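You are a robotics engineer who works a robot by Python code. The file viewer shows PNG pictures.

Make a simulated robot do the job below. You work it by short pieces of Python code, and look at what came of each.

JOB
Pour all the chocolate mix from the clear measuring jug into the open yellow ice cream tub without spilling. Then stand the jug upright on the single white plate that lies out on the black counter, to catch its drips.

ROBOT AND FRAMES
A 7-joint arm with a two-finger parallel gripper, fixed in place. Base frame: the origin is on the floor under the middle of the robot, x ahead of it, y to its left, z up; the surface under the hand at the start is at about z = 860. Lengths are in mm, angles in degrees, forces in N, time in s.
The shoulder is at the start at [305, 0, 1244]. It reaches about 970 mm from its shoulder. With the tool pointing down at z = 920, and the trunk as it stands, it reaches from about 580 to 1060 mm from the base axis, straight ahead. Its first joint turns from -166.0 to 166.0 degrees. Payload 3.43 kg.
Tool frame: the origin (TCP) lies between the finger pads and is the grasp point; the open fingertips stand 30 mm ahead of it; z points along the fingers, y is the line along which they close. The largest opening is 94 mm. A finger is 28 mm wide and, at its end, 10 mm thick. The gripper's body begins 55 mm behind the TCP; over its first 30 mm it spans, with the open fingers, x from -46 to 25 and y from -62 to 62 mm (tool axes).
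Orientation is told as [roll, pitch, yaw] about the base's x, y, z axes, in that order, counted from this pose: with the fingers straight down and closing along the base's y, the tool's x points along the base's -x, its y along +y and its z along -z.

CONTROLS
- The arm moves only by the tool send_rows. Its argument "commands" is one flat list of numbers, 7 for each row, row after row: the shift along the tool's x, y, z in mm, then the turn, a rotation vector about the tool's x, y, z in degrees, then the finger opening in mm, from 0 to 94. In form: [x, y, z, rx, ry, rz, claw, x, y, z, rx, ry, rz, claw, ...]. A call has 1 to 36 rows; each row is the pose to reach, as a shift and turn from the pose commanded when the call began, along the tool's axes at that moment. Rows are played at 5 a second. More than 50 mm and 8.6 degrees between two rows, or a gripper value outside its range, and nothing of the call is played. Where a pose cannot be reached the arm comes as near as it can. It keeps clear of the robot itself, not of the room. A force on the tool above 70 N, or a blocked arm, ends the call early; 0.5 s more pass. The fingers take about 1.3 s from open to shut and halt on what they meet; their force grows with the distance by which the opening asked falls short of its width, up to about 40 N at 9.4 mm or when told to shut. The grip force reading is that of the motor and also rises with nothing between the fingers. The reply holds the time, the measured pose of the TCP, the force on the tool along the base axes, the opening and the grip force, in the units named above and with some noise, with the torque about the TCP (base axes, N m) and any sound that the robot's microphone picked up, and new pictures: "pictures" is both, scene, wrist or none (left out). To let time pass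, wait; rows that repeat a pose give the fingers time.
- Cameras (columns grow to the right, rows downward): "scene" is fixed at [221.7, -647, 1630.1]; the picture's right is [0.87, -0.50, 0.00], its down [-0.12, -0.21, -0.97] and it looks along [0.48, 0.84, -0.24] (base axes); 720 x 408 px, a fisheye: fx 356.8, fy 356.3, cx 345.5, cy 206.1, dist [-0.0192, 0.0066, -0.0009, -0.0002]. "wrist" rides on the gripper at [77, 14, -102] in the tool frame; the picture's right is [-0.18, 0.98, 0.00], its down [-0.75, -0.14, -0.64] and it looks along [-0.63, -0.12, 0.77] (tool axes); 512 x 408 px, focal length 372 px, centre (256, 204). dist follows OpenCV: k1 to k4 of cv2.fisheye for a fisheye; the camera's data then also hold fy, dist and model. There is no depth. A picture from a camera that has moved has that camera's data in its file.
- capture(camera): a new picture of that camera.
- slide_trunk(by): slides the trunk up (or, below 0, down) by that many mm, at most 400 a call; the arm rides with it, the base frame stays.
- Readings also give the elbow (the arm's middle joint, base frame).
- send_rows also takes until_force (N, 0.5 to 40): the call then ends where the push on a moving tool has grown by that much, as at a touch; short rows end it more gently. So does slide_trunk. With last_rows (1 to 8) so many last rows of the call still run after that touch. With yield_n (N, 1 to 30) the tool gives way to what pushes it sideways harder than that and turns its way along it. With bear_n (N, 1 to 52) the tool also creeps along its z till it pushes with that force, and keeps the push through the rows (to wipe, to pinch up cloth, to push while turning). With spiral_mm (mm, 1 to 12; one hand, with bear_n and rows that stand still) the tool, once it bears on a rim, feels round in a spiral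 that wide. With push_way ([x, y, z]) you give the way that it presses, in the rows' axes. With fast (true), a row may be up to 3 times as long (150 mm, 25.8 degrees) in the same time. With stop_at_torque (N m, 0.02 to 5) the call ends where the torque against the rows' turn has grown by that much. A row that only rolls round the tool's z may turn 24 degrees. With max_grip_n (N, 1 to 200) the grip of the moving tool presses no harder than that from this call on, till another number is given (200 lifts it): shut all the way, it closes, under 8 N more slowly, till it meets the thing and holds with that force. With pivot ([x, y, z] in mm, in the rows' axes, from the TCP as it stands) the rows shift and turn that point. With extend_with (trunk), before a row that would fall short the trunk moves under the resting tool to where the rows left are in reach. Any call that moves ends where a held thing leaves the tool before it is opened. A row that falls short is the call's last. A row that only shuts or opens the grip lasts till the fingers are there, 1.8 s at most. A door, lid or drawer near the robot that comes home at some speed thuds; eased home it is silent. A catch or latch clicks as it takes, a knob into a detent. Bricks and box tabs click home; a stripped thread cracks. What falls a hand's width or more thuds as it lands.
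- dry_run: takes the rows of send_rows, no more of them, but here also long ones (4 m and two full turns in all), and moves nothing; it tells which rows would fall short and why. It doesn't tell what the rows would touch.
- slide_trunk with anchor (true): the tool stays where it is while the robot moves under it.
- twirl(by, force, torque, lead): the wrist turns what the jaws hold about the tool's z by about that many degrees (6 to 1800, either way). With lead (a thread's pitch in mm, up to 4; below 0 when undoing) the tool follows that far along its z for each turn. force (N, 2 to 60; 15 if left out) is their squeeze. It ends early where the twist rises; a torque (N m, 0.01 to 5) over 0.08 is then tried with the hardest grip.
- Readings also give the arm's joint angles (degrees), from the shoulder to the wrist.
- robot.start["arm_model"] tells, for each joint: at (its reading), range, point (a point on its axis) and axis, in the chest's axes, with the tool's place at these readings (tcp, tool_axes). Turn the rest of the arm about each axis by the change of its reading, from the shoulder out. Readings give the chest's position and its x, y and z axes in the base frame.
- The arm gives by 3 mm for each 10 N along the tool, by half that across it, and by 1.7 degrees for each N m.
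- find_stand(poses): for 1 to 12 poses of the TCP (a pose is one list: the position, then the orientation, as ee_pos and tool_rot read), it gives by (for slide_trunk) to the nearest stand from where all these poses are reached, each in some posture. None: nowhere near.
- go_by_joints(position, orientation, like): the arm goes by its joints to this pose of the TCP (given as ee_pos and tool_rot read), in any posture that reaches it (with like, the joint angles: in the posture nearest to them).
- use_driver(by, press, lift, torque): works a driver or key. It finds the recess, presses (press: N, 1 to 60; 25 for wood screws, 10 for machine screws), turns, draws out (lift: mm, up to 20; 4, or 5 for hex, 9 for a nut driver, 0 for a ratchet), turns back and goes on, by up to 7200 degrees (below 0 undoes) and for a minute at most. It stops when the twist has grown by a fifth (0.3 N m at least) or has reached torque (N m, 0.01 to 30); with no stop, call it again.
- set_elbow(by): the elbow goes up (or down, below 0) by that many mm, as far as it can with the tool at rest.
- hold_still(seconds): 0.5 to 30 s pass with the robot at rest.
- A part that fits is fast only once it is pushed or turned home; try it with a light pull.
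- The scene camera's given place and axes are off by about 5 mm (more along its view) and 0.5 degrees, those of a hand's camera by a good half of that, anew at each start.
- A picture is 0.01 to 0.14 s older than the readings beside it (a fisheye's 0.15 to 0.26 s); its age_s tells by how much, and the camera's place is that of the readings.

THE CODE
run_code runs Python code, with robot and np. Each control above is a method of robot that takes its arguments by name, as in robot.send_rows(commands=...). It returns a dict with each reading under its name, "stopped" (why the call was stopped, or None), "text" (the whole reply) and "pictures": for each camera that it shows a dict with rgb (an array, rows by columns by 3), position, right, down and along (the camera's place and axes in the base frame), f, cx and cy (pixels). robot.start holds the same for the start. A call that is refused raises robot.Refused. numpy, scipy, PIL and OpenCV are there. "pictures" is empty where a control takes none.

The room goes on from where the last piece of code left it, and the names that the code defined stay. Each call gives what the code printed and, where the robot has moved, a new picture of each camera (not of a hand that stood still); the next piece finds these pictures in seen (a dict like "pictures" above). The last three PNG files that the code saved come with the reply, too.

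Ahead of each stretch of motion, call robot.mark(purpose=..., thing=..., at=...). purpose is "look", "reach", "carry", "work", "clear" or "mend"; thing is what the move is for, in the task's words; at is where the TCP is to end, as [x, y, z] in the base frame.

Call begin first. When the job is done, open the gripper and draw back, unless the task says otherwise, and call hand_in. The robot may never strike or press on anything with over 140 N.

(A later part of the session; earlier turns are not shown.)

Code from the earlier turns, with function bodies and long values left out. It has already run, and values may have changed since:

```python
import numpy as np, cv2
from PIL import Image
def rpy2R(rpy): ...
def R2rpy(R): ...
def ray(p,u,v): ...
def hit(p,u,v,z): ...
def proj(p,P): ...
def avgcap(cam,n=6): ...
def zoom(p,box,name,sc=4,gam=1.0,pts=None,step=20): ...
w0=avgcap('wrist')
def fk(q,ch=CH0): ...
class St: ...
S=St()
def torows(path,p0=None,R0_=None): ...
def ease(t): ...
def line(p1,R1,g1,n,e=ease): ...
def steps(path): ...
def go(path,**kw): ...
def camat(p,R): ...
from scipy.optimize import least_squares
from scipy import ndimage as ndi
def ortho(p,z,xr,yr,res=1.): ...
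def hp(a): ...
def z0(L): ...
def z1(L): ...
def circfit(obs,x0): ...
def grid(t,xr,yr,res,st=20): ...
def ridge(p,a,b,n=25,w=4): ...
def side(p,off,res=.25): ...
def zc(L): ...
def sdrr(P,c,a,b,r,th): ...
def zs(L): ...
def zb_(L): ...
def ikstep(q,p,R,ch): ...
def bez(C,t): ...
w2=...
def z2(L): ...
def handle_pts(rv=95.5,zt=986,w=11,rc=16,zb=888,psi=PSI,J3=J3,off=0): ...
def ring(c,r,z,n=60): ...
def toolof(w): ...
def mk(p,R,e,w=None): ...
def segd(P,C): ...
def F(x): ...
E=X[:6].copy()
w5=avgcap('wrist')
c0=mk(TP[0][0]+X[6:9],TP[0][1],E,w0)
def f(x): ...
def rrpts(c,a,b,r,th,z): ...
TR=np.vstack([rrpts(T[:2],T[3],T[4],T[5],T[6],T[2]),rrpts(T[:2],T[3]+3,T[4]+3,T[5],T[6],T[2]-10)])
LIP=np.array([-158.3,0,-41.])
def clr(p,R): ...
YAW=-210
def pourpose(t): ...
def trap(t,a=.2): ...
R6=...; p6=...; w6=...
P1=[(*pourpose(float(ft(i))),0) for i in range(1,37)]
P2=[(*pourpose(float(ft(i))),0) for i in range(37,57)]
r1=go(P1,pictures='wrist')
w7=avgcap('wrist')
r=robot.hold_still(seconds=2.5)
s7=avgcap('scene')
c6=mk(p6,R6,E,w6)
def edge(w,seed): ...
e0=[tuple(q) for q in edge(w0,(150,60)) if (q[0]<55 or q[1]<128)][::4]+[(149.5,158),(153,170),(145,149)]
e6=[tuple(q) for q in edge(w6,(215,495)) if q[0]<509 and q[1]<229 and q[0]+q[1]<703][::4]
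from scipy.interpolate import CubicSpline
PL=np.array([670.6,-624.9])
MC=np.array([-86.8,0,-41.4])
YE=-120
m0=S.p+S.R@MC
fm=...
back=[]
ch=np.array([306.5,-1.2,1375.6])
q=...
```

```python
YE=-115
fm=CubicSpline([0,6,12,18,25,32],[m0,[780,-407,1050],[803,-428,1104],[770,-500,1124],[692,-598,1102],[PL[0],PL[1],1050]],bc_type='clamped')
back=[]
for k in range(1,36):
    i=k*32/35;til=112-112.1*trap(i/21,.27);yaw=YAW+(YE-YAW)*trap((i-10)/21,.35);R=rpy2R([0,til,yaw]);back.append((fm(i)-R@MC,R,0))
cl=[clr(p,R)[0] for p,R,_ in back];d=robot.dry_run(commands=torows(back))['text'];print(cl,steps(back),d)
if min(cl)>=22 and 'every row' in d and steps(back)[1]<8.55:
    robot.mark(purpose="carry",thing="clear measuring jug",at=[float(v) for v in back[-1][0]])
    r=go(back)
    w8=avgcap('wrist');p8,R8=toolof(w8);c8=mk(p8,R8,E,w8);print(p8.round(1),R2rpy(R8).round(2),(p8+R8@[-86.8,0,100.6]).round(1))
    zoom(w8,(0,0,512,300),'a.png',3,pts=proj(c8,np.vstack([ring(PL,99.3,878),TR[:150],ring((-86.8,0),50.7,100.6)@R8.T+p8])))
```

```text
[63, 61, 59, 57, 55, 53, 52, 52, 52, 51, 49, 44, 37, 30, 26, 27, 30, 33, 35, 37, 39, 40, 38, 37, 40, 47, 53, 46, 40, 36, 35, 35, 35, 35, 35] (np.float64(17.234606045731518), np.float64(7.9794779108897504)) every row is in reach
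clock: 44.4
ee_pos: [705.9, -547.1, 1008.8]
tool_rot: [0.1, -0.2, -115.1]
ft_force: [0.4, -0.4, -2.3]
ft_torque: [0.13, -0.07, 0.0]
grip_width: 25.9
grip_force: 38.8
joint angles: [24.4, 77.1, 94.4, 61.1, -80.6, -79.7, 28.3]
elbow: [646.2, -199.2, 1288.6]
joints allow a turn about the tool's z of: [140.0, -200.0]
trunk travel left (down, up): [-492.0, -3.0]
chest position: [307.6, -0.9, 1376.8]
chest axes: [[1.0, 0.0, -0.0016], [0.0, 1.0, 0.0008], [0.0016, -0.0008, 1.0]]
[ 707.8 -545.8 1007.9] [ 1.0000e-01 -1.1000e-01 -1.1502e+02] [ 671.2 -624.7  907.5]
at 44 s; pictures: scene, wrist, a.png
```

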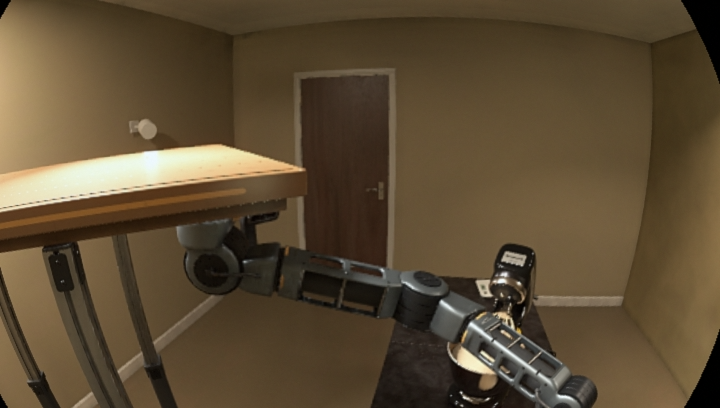

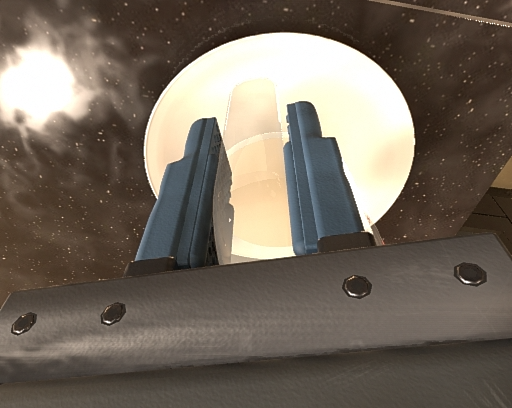

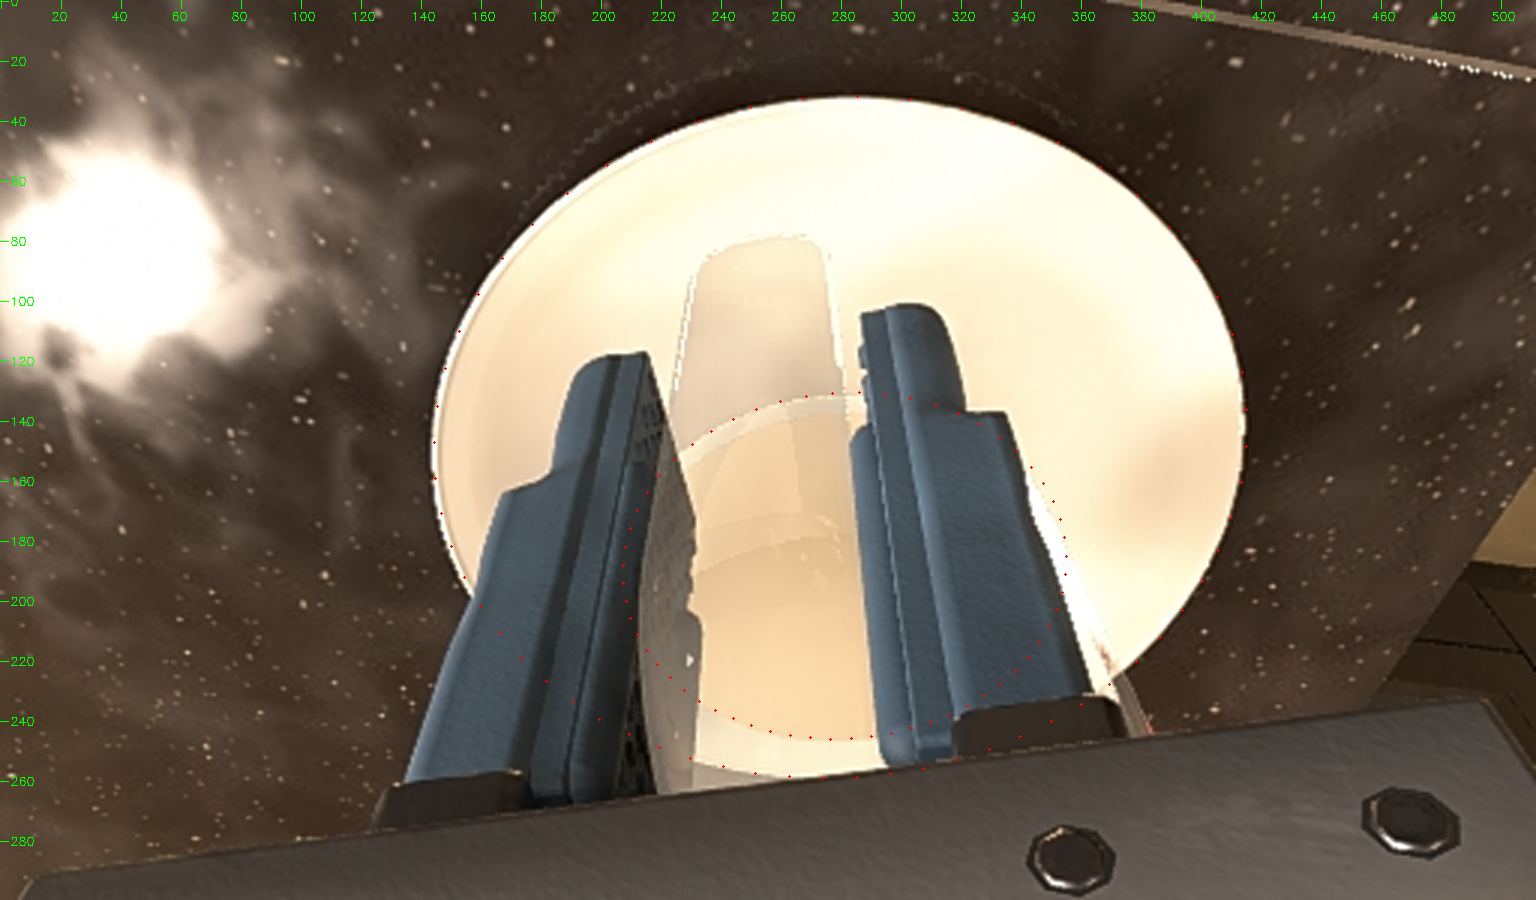

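```python
zoom(w8,(200,110,310,275),'a.png',6,gam=2.5,step=10)
z0_=S.p[2];dz=np.cumsum([2,4,5,5,5,5,4,3,2.2,1.6]+[1.2]*13)
robot.mark(purpose="carry",thing="clear measuring jug",at=[float(S.p[0]),float(S.p[1]),966])
r=go([(S.p-[0.4,0.1,d],S.R,0) for d in dz],until_force=2.5)
w9=avgcap('wrist');p9,R9=toolof(w9);print(p9.round(1),R2rpy(R9).round(2),(p9+R9@[-86.8,0,100.6]).round(1))
zoom(w9,(200,110,310,275),'b.png',6,gam=2.5,step=10)
```

```text
clock: 48.6
ee_pos: [705.7, -547.7, 968.4]
tool_rot: [0.1, -0.2, -115.1]
ft_force: [-0.5, 0.0, -2.3]
ft_torque: [0.08, -0.07, 0.01]
grip_width: 25.9
grip_force: 39.0
joint angles: [25.9, 73.6, 94.6, 56.9, -78.4, -77.1, 30.4]
elbow: [637.4, -202.4, 1262.9]
joints allow a turn about the tool's z of: [140.0, -210.0]
trunk travel left (down, up): [-493.0, -3.0]
chest position: [307.6, -0.8, 1376.8]
chest axes: [[1.0, 0.0, -0.0016], [0.0, 1.0, 0.0008], [0.0016, -0.0008, 1.0]]
stopped in row 18: the force on the tool changed by as much as was asked; the commanded pose now lies on the row's line, as far along as the tool got
[ 707.6 -546.4  967.3] [ 1.1000e-01 -1.4000e-01 -1.1502e+02] [ 671.  -625.3  866.9]
at 49 s; pictures: scene, wrist, a.png, b.png
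```

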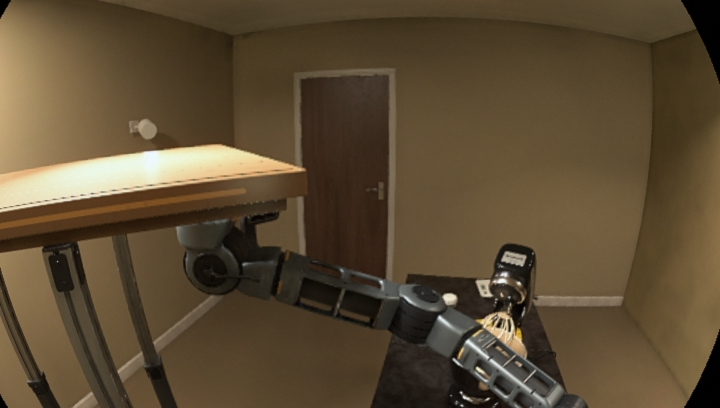

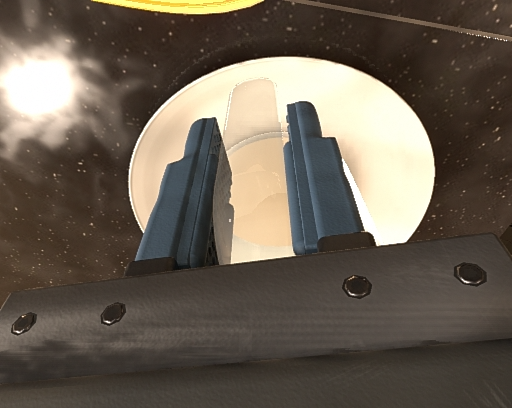

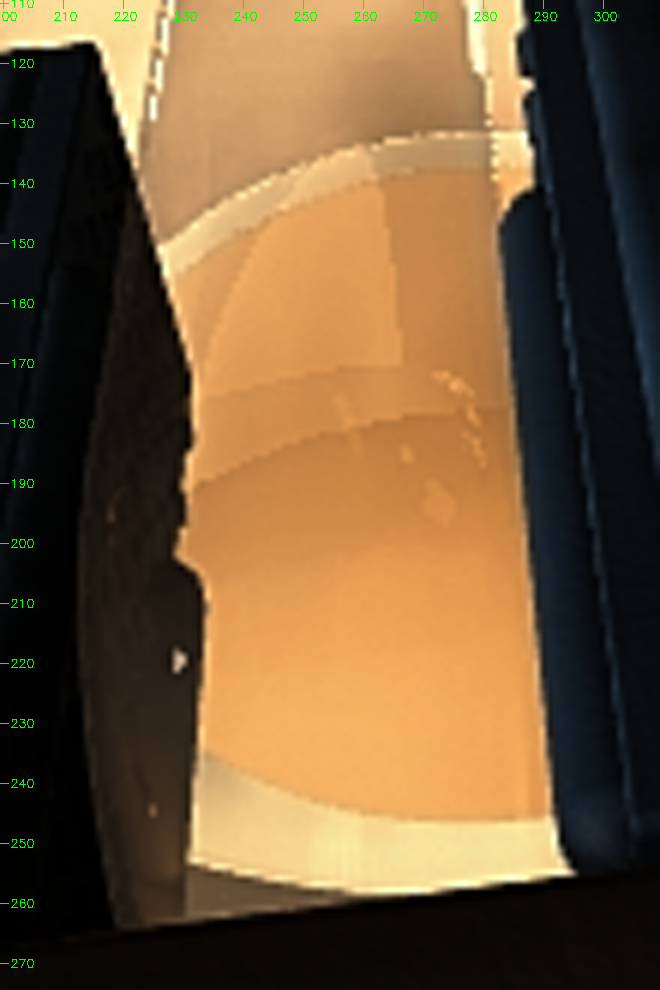

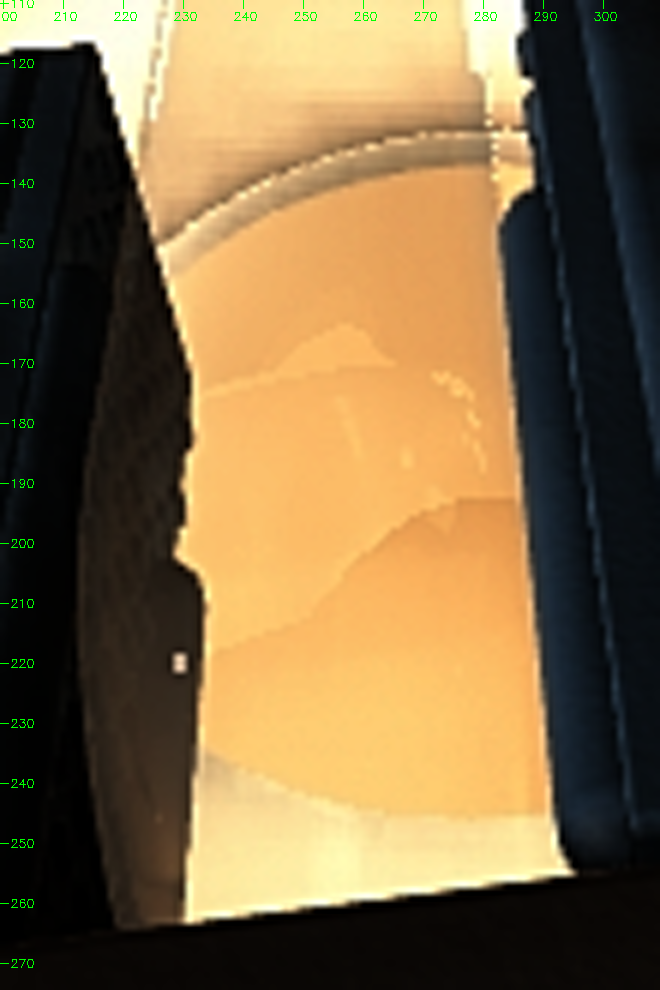

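```python
S.p=np.array([707.0,-546.3,967.8]);S.R=back[-1][1]
r=go([(S.p-[0,0,d],S.R,0) for d in(1,1.9,2.5,2.5,2.5)])
w10=avgcap('wrist');p10,R10=toolof(w10);print(p10.round(1),R2rpy(R10).round(2),(p10+R10@[-86.8,0,100.6]).round(1))
for w in(w5,w8,w10): print(w['rgb'][129:145,272:279].mean(1).round().astype(int).tolist())
```

```text
clock: 49.6
ee_pos: [706.3, -547.4, 967.7]
tool_rot: [0.2, -0.2, -115.1]
ft_force: [1.0, 0.0, -0.9]
mean force: [-0.1, 0.19, -1.21]
ft_torque: [0.14, -0.07, -0.01]
grip_width: 25.9
grip_force: 38.6
joint angles: [26.0, 73.5, 94.6, 56.9, -78.3, -77.0, 30.4]
elbow: [637.2, -202.6, 1260.1]
joints allow a turn about the tool's z of: [140.0, -210.0]
trunk travel left (down, up): [-493.0, -3.0]
chest position: [307.6, -0.8, 1376.9]
chest axes: [[1.0, 0.0, -0.0016], [0.0, 1.0, 0.0007], [0.0016, -0.0007, 1.0]]
[ 707.6 -546.9  965.8] [ 2.90e-01 -9.00e-02 -1.15e+02] [ 671.3 -626.   865.3]
[[137, 123, 108], [136, 121, 104], [139, 121, 101], [208, 188, 165], [191, 171, 146], [188, 170, 146], [184, 166, 142], [191, 170, 142], [251, 229, 194], [252, 227, 187], [250, 223, 183], [249, 222, 181], [249, 222, 181], [249, 222, 182], [248, 221, 181], [248, 220, 180]]
[[213, 190, 160], [212, 190, 160], [210, 188, 158], [243, 223, 193], [228, 207, 178], [226, 206, 177], [223, 204, 174], [224, 203, 174], [226, 203, 170], [224, 197, 160], [228, 198, 159], [229, 198, 158], [229, 197, 157], [229, 198, 158], [228, 197, 157], [228, 197, 157]]
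[[229, 206, 176], [224, 201, 172], [207, 186, 157], [243, 222, 194], [227, 207, 179], [217, 198, 171], [219, 200, 174], [211, 191, 163], [219, 194, 162], [243, 213, 176], [244, 212, 171], [244, 211, 169], [244, 211, 169], [244, 211, 169], [244, 211, 169], [244, 211, 168]]
at 50 s; pictures: scene, wrist
```

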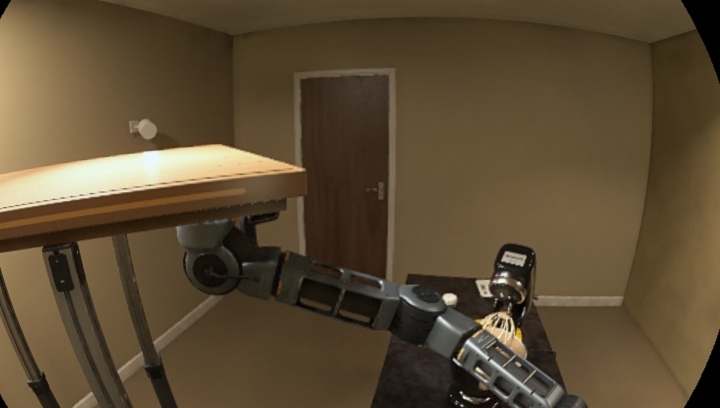

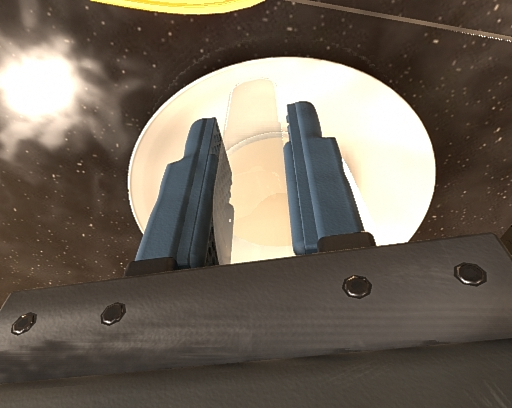

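```python
pz=S.p-[0,0,1.2]
robot.mark(purpose="clear",thing="clear measuring jug",at=[float(v) for v in pz])
r=go([(pz,S.R,0),(pz,S.R,32),(pz,S.R,58)])
w11=avgcap('wrist');p11,R11=toolof(w11);c11=mk(p11,R11,E,w11)
zoom(w11,(100,0,460,290),'a.png',3,gam=1.8,pts=proj(c11,np.vstack([ring(PL,99.3,878),TR[:150],ring((-86.8,0),50.7,100.6)@R11.T+p11])))
for p,rp in(([590,-455,1290],[0,2,-25]),([600,-440,1290],[0,3,-30]),([610,-430,1290],[0,3,-35])):
    cc=mk(np.array(p,float),rpy2R(rp),E)
    print(p,[(proj(cc,A).min(0).round().tolist(),proj(cc,A).max(0).round().tolist()) for A in(TR,ring(PL,99,878),ring(PL,60,1006))])
```

```text
clock: 51.3
ee_pos: [705.6, -547.6, 964.8]
tool_rot: [0.1, -0.2, -115.1]
ft_force: [0.4, -0.5, 0.0]
mean force: [0.36, -0.21, -0.15]
ft_torque: [-0.01, 0.01, 0.0]
grip_width: 57.9
grip_force: 0.2
joint angles: [26.0, 73.4, 94.6, 56.9, -78.3, -77.0, 30.3]
elbow: [632.3, -203.2, 1261.3]
joints allow a turn about the tool's z of: [140.0, -210.0]
trunk travel left (down, up): [-493.0, -3.0]
chest position: [307.6, -0.8, 1376.9]
chest axes: [[1.0, 0.0, -0.0016], [0.0, 1.0, 0.0007], [0.0016, -0.0007, 1.0]]
[590, -455, 1290] [([290.0, 8.0], [471.0, 158.0]), ([131.0, 44.0], [265.0, 170.0]), ([134.0, 113.0], [234.0, 199.0])]
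[600, -440, 1290] [([286.0, 7.0], [466.0, 154.0]), ([131.0, 57.0], [264.0, 180.0]), ([134.0, 126.0], [232.0, 209.0])]
[610, -430, 1290] [([283.0, -1.0], [464.0, 143.0]), ([133.0, 63.0], [265.0, 184.0]), ([137.0, 132.0], [234.0, 213.0])]
at 51 s; pictures: scene, wrist, a.png
```

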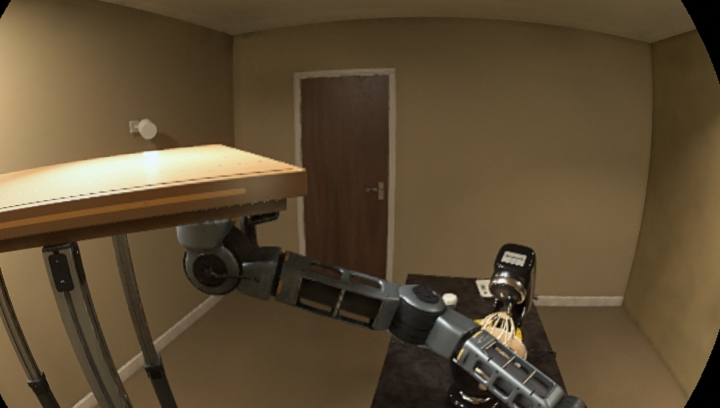

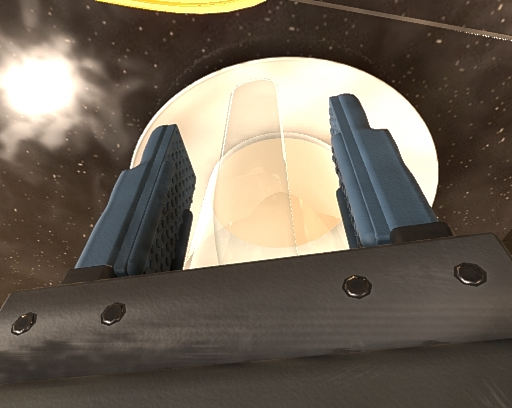

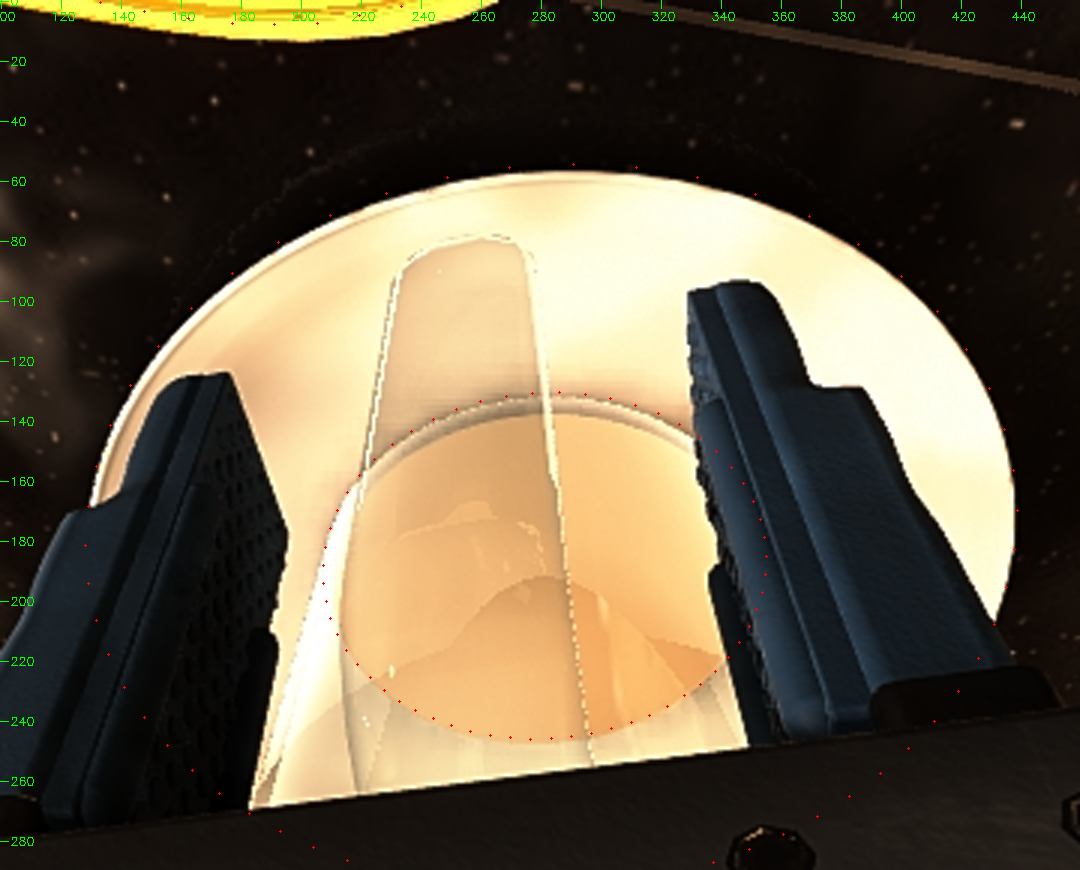

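```python
im=w11['rgb'].astype(float);k=ndi.gaussian_filter(1-im[...,2]/im[...,0],.5)
ct=mk(np.zeros(3),np.eye(3),E);C0=np.array([281,191.]);pts=[]
for a in np.radians(np.arange(0,360,3)):
    q=proj(ct,[[-86.8+48*np.cos(a),48*np.sin(a),97.5]])[0]
    if q[0]>(326 if q[1]<190 else 336) or abs(q[0]-(282+(q[1]-137)*.135))<3: continue
    n=(q-C0)/np.linalg.norm(q-C0);t=np.arange(-4,4,.1);v=ndi.map_coordinates(k,(q[None]+t[:,None]*n)[:,::-1].T,order=3);gd=-np.gradient(v)
    pts.append((*(q+t[gd.argmax()]*n),np.cos(a)*164+np.sin(a)*15>48))
pts=np.array(pts)
def f(x): return [np.linalg.norm(hit(ct,u,v,97.5-(0 if nr else x[3]))[:2]-x[:2])-x[2] for u,v,nr in pts]
r=least_squares(f,[-86.8,0,48,0],loss='soft_l1',f_scale=.3);print(r.x.round(2),np.std(r.fun).round(2),(np.sqrt(np.diag(np.linalg.inv(r.jac.T@r.jac)))*np.std(r.fun)).round(2))
zoom(w11,(200,120,360,260),'a.png',6,gam=1.8,pts=pts[:,:2])
```

```text
[-83.6   -0.32  45.57   6.39] 0.88 [1.33 0.35 1.16 2.36]
at 51 s; pictures: a.png
```

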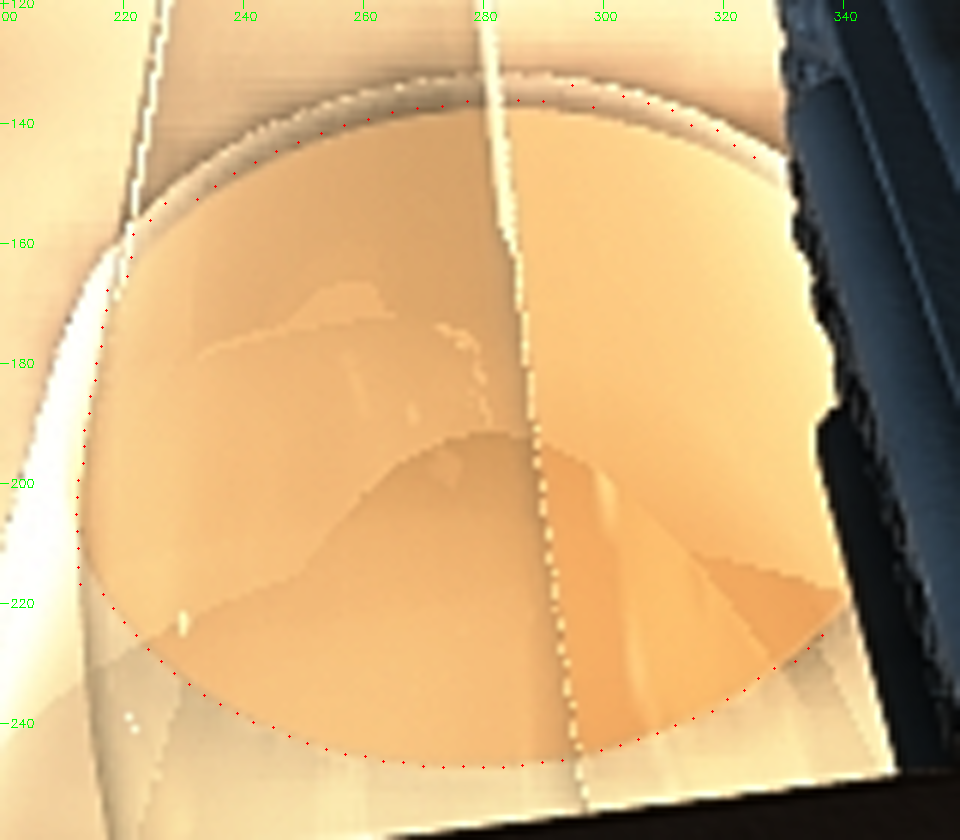

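```python
w11=avgcap('wrist',16);im=w11['rgb'].astype(float)
def ed(q,n,chan,sg):
    t=np.arange(-2.5,2.5,.05);tn=np.array([-n[1],n[0]])
    v=np.mean([ndi.map_coordinates(chan,((q+j*tn)[None]+t[:,None]*n)[:,::-1].T,order=3) for j in(-1.5,-.75,0,.75,1.5)],0);return q+t[(sg*np.gradient(v)).argmax()]*n
k=ndi.gaussian_filter(1-im[...,2]/im[...,0],.5);rr=ndi.gaussian_filter(im[...,0]-im[...,2],.5)
near=[];far=[]
for a in np.radians(np.arange(0,360,2)):
    q=proj(ct,[[-86.9+48.1*np.cos(a),48.1*np.sin(a),97.5],[-86.9+48.1*np.cos(a+.01),48.1*np.sin(a+.01),97.5]]);tn=q[1]-q[0];q=q[0];n=np.array([tn[1],-tn[0]]);n/=np.linalg.norm(n);n*=np.sign(n@(q-C0))
    if abs(q[0]-(282+(q[1]-137)*.135))<4: continue
    if q[1]<190 and 226<q[0]<326: near.append(ed(q,n,rr,-1))
    if q[1]>216 and 216<q[0]<337: far.append(ed(q,n,rr,-1))
def cf(L,z):
    r=least_squares(lambda x:[np.linalg.norm(hit(ct,u,v,z)[:2]-x[:2])-x[2] for u,v in L],[-86.8,0,48]);return r.x.round(2),np.std(r.fun).round(2)
print('near',cf(near,97.5),'far',cf(far,97.5),'both',cf(near+far,97.5))
def f(x): return [np.linalg.norm(hit(ct,u,v,97.5)[:2]-x[:2])-x[2] for u,v in near]+[np.linalg.norm(hit(ct,u,v,97.5-x[3])[:2]-x[:2])-x[2]-.07*x[3] for u,v in far]
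r=least_squares(f,[-86.8,0,48,0]);print(r.x.round(2),np.std(r.fun).round(2),(np.sqrt(np.diag(np.linalg.inv(r.jac.T@r.jac)))*np.std(r.fun)).round(2))
zoom(w11,(200,120,360,260),'a.png',6,gam=1.8,pts=near+far)
zoom(w11,(205,122,335,182),'b.png',10,gam=3,step=10)
zoom(w2,(195,95,345,185),'c.png',8,gam=3,step=10)
```

```text
near (array([-95.24,   0.27,  55.77]), np.float64(0.63)) far (array([-87.53,  -0.7 ,  48.19]), np.float64(0.1)) both (array([-87.31,  -0.36,  48.44]), np.float64(0.55))
[-89.18  -0.43  50.13  -3.24] 0.53 [0.73 0.11 0.66 1.26]
at 51 s; pictures: a.png, b.png, c.png
```

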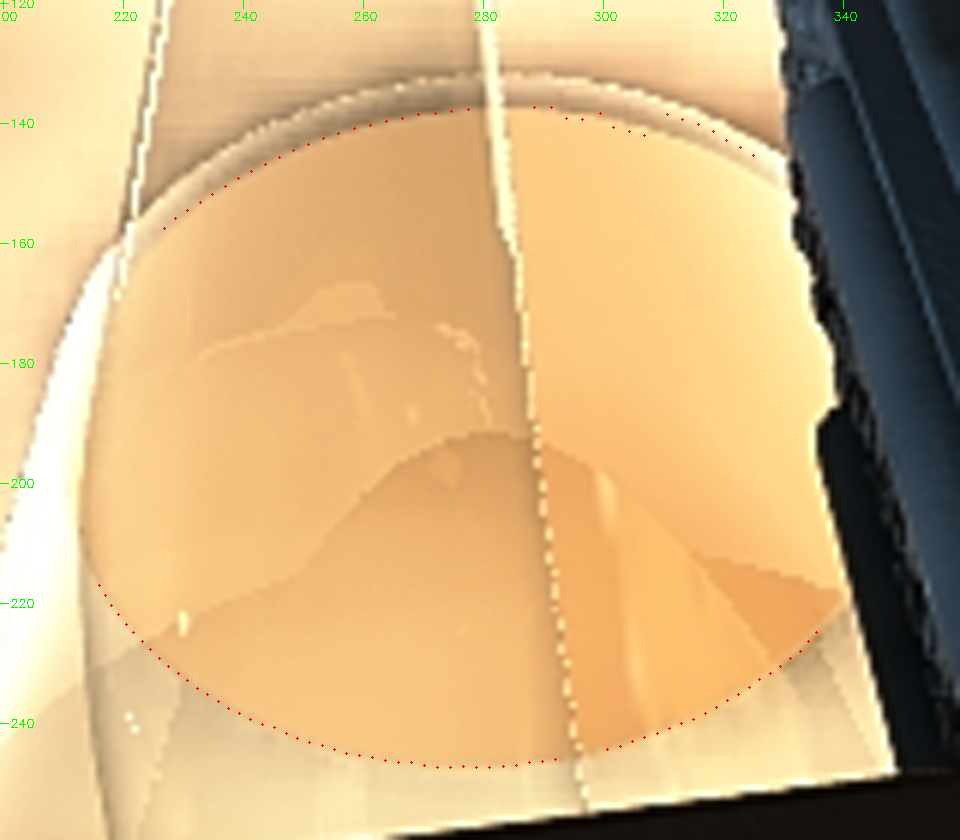

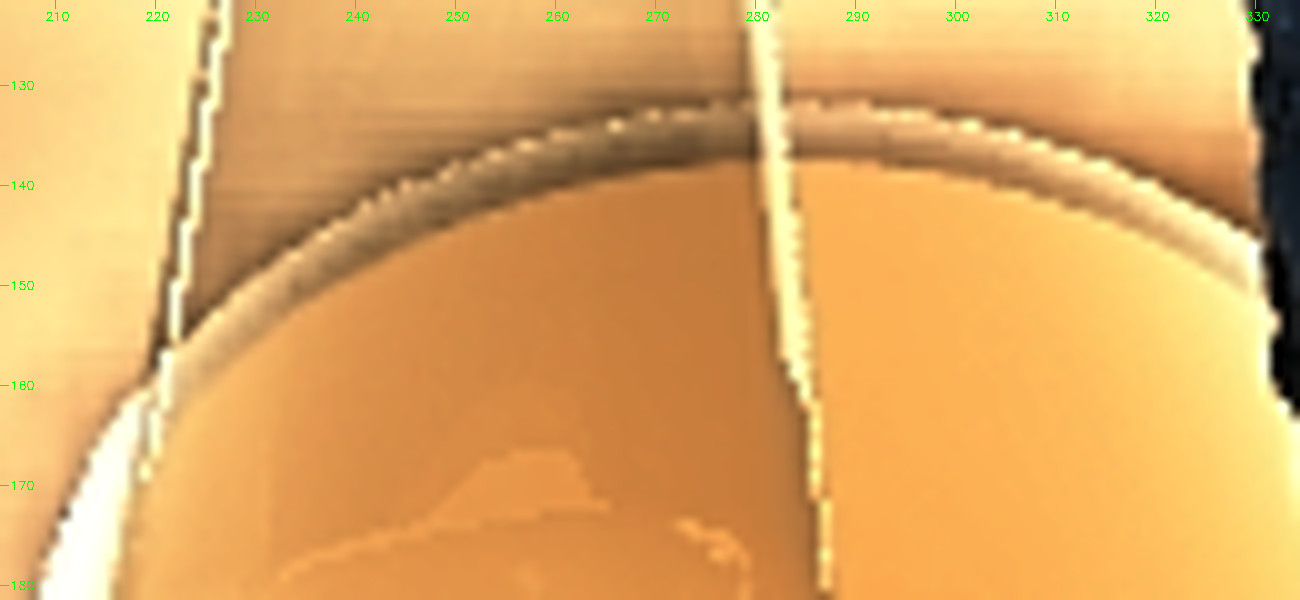

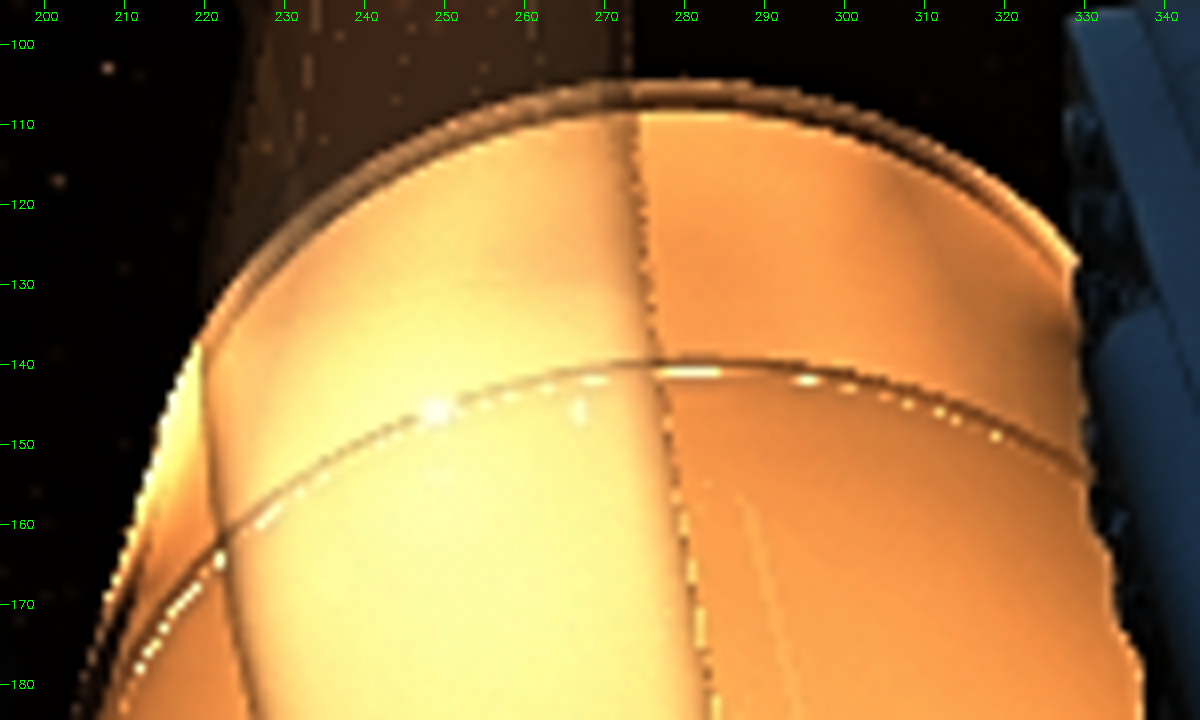

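```python
pe=np.array([615,-420,1270.]);C=[S.p,S.p+[0,0,170],S.p+[-5,15,260],pe];out=[]
for t in np.arange(1,20)/19:
    p=bez(C,trap(t,.3));u=trap((t-.27)/.73,.25);out.append((p,rpy2R([0,4*u,YE+(-38-YE)*u]),58+36*min(1,3*u)))
print([(round(p[2]),round(R2rpy(R)[2]),round(g)) for p,R,g in out[:8]],steps(out));d=robot.dry_run(commands=torows(out))['text'];print(d)
if 'every row' in d and steps(out)[1]<8.55:
    robot.mark(purpose="clear",thing="clear measuring jug",at=[float(v) for v in pe])
    r=go(out)
    w12=avgcap('wrist');p12,R12=toolof(w12);c12=mk(p12,R12,E,w12)
    zoom(w12,(60,0,512,280),'a.png',3,gam=1.3,pts=proj(c12,np.vstack([ring(PL,99.3,878),TR[:150:2],ring(PL,59,1006)])))
```

```text
[(967, -115, 58), (977, -115, 58), (994, -115, 58), (1015, -115, 58), (1042, -115, 58), (1072, -114, 59), (1101, -111, 63), (1128, -106, 70)] (np.float64(30.16404649479585), np.float64(7.412033814502284))
every row is in reach
clock: 55.4
ee_pos: [613.3, -420.5, 1271.1]
tool_rot: [-0.1, 4.1, -38.0]
ft_force: [0.6, 0.4, -0.3]
ft_torque: [-0.01, -0.01, 0.01]
grip_width: 93.9
grip_force: 0.1
joint angles: [6.0, 97.3, 82.1, 101.3, -102.6, -97.6, -70.8]
elbow: [700.5, -77.6, 1436.5]
joints allow a turn about the tool's z of: [240.0, -100.0]
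trunk travel left (down, up): [-493.0, -3.0]
chest position: [308.1, -1.3, 1375.2]
chest axes: [[1.0, 0.0, -0.0016], [0.0, 1.0, 0.0004], [0.0016, -0.0004, 1.0]]
at 55 s; pictures: scene, wrist, a.png
```

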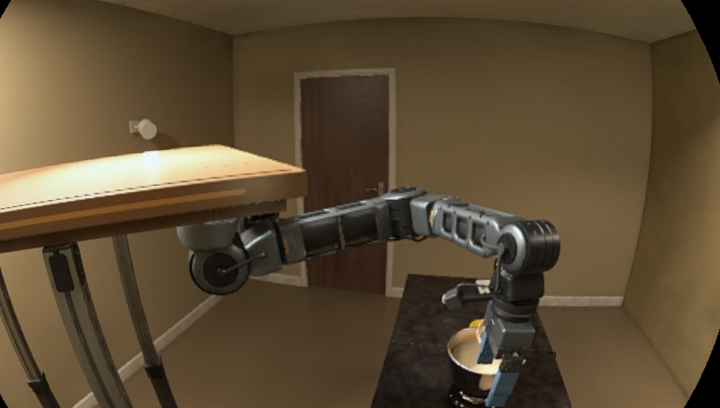

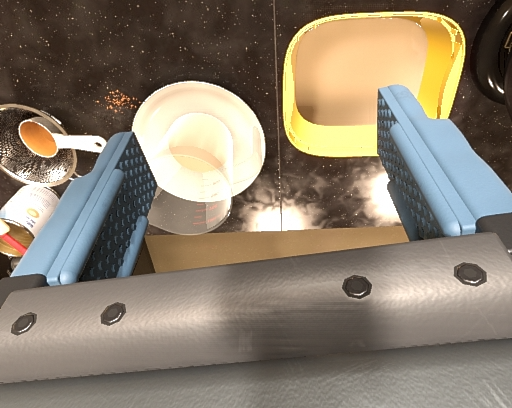

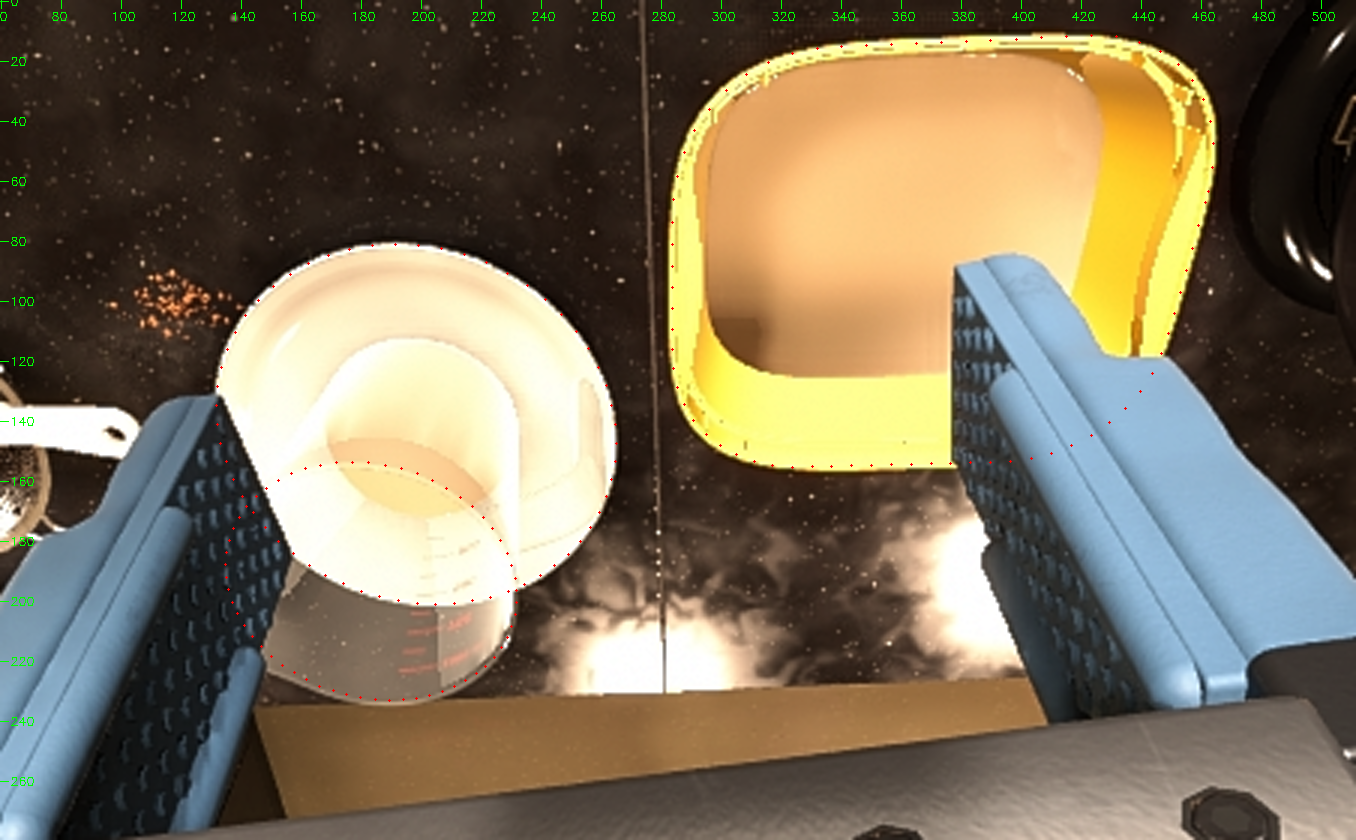

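Request:
hand_in()

```text
Handed in.
```

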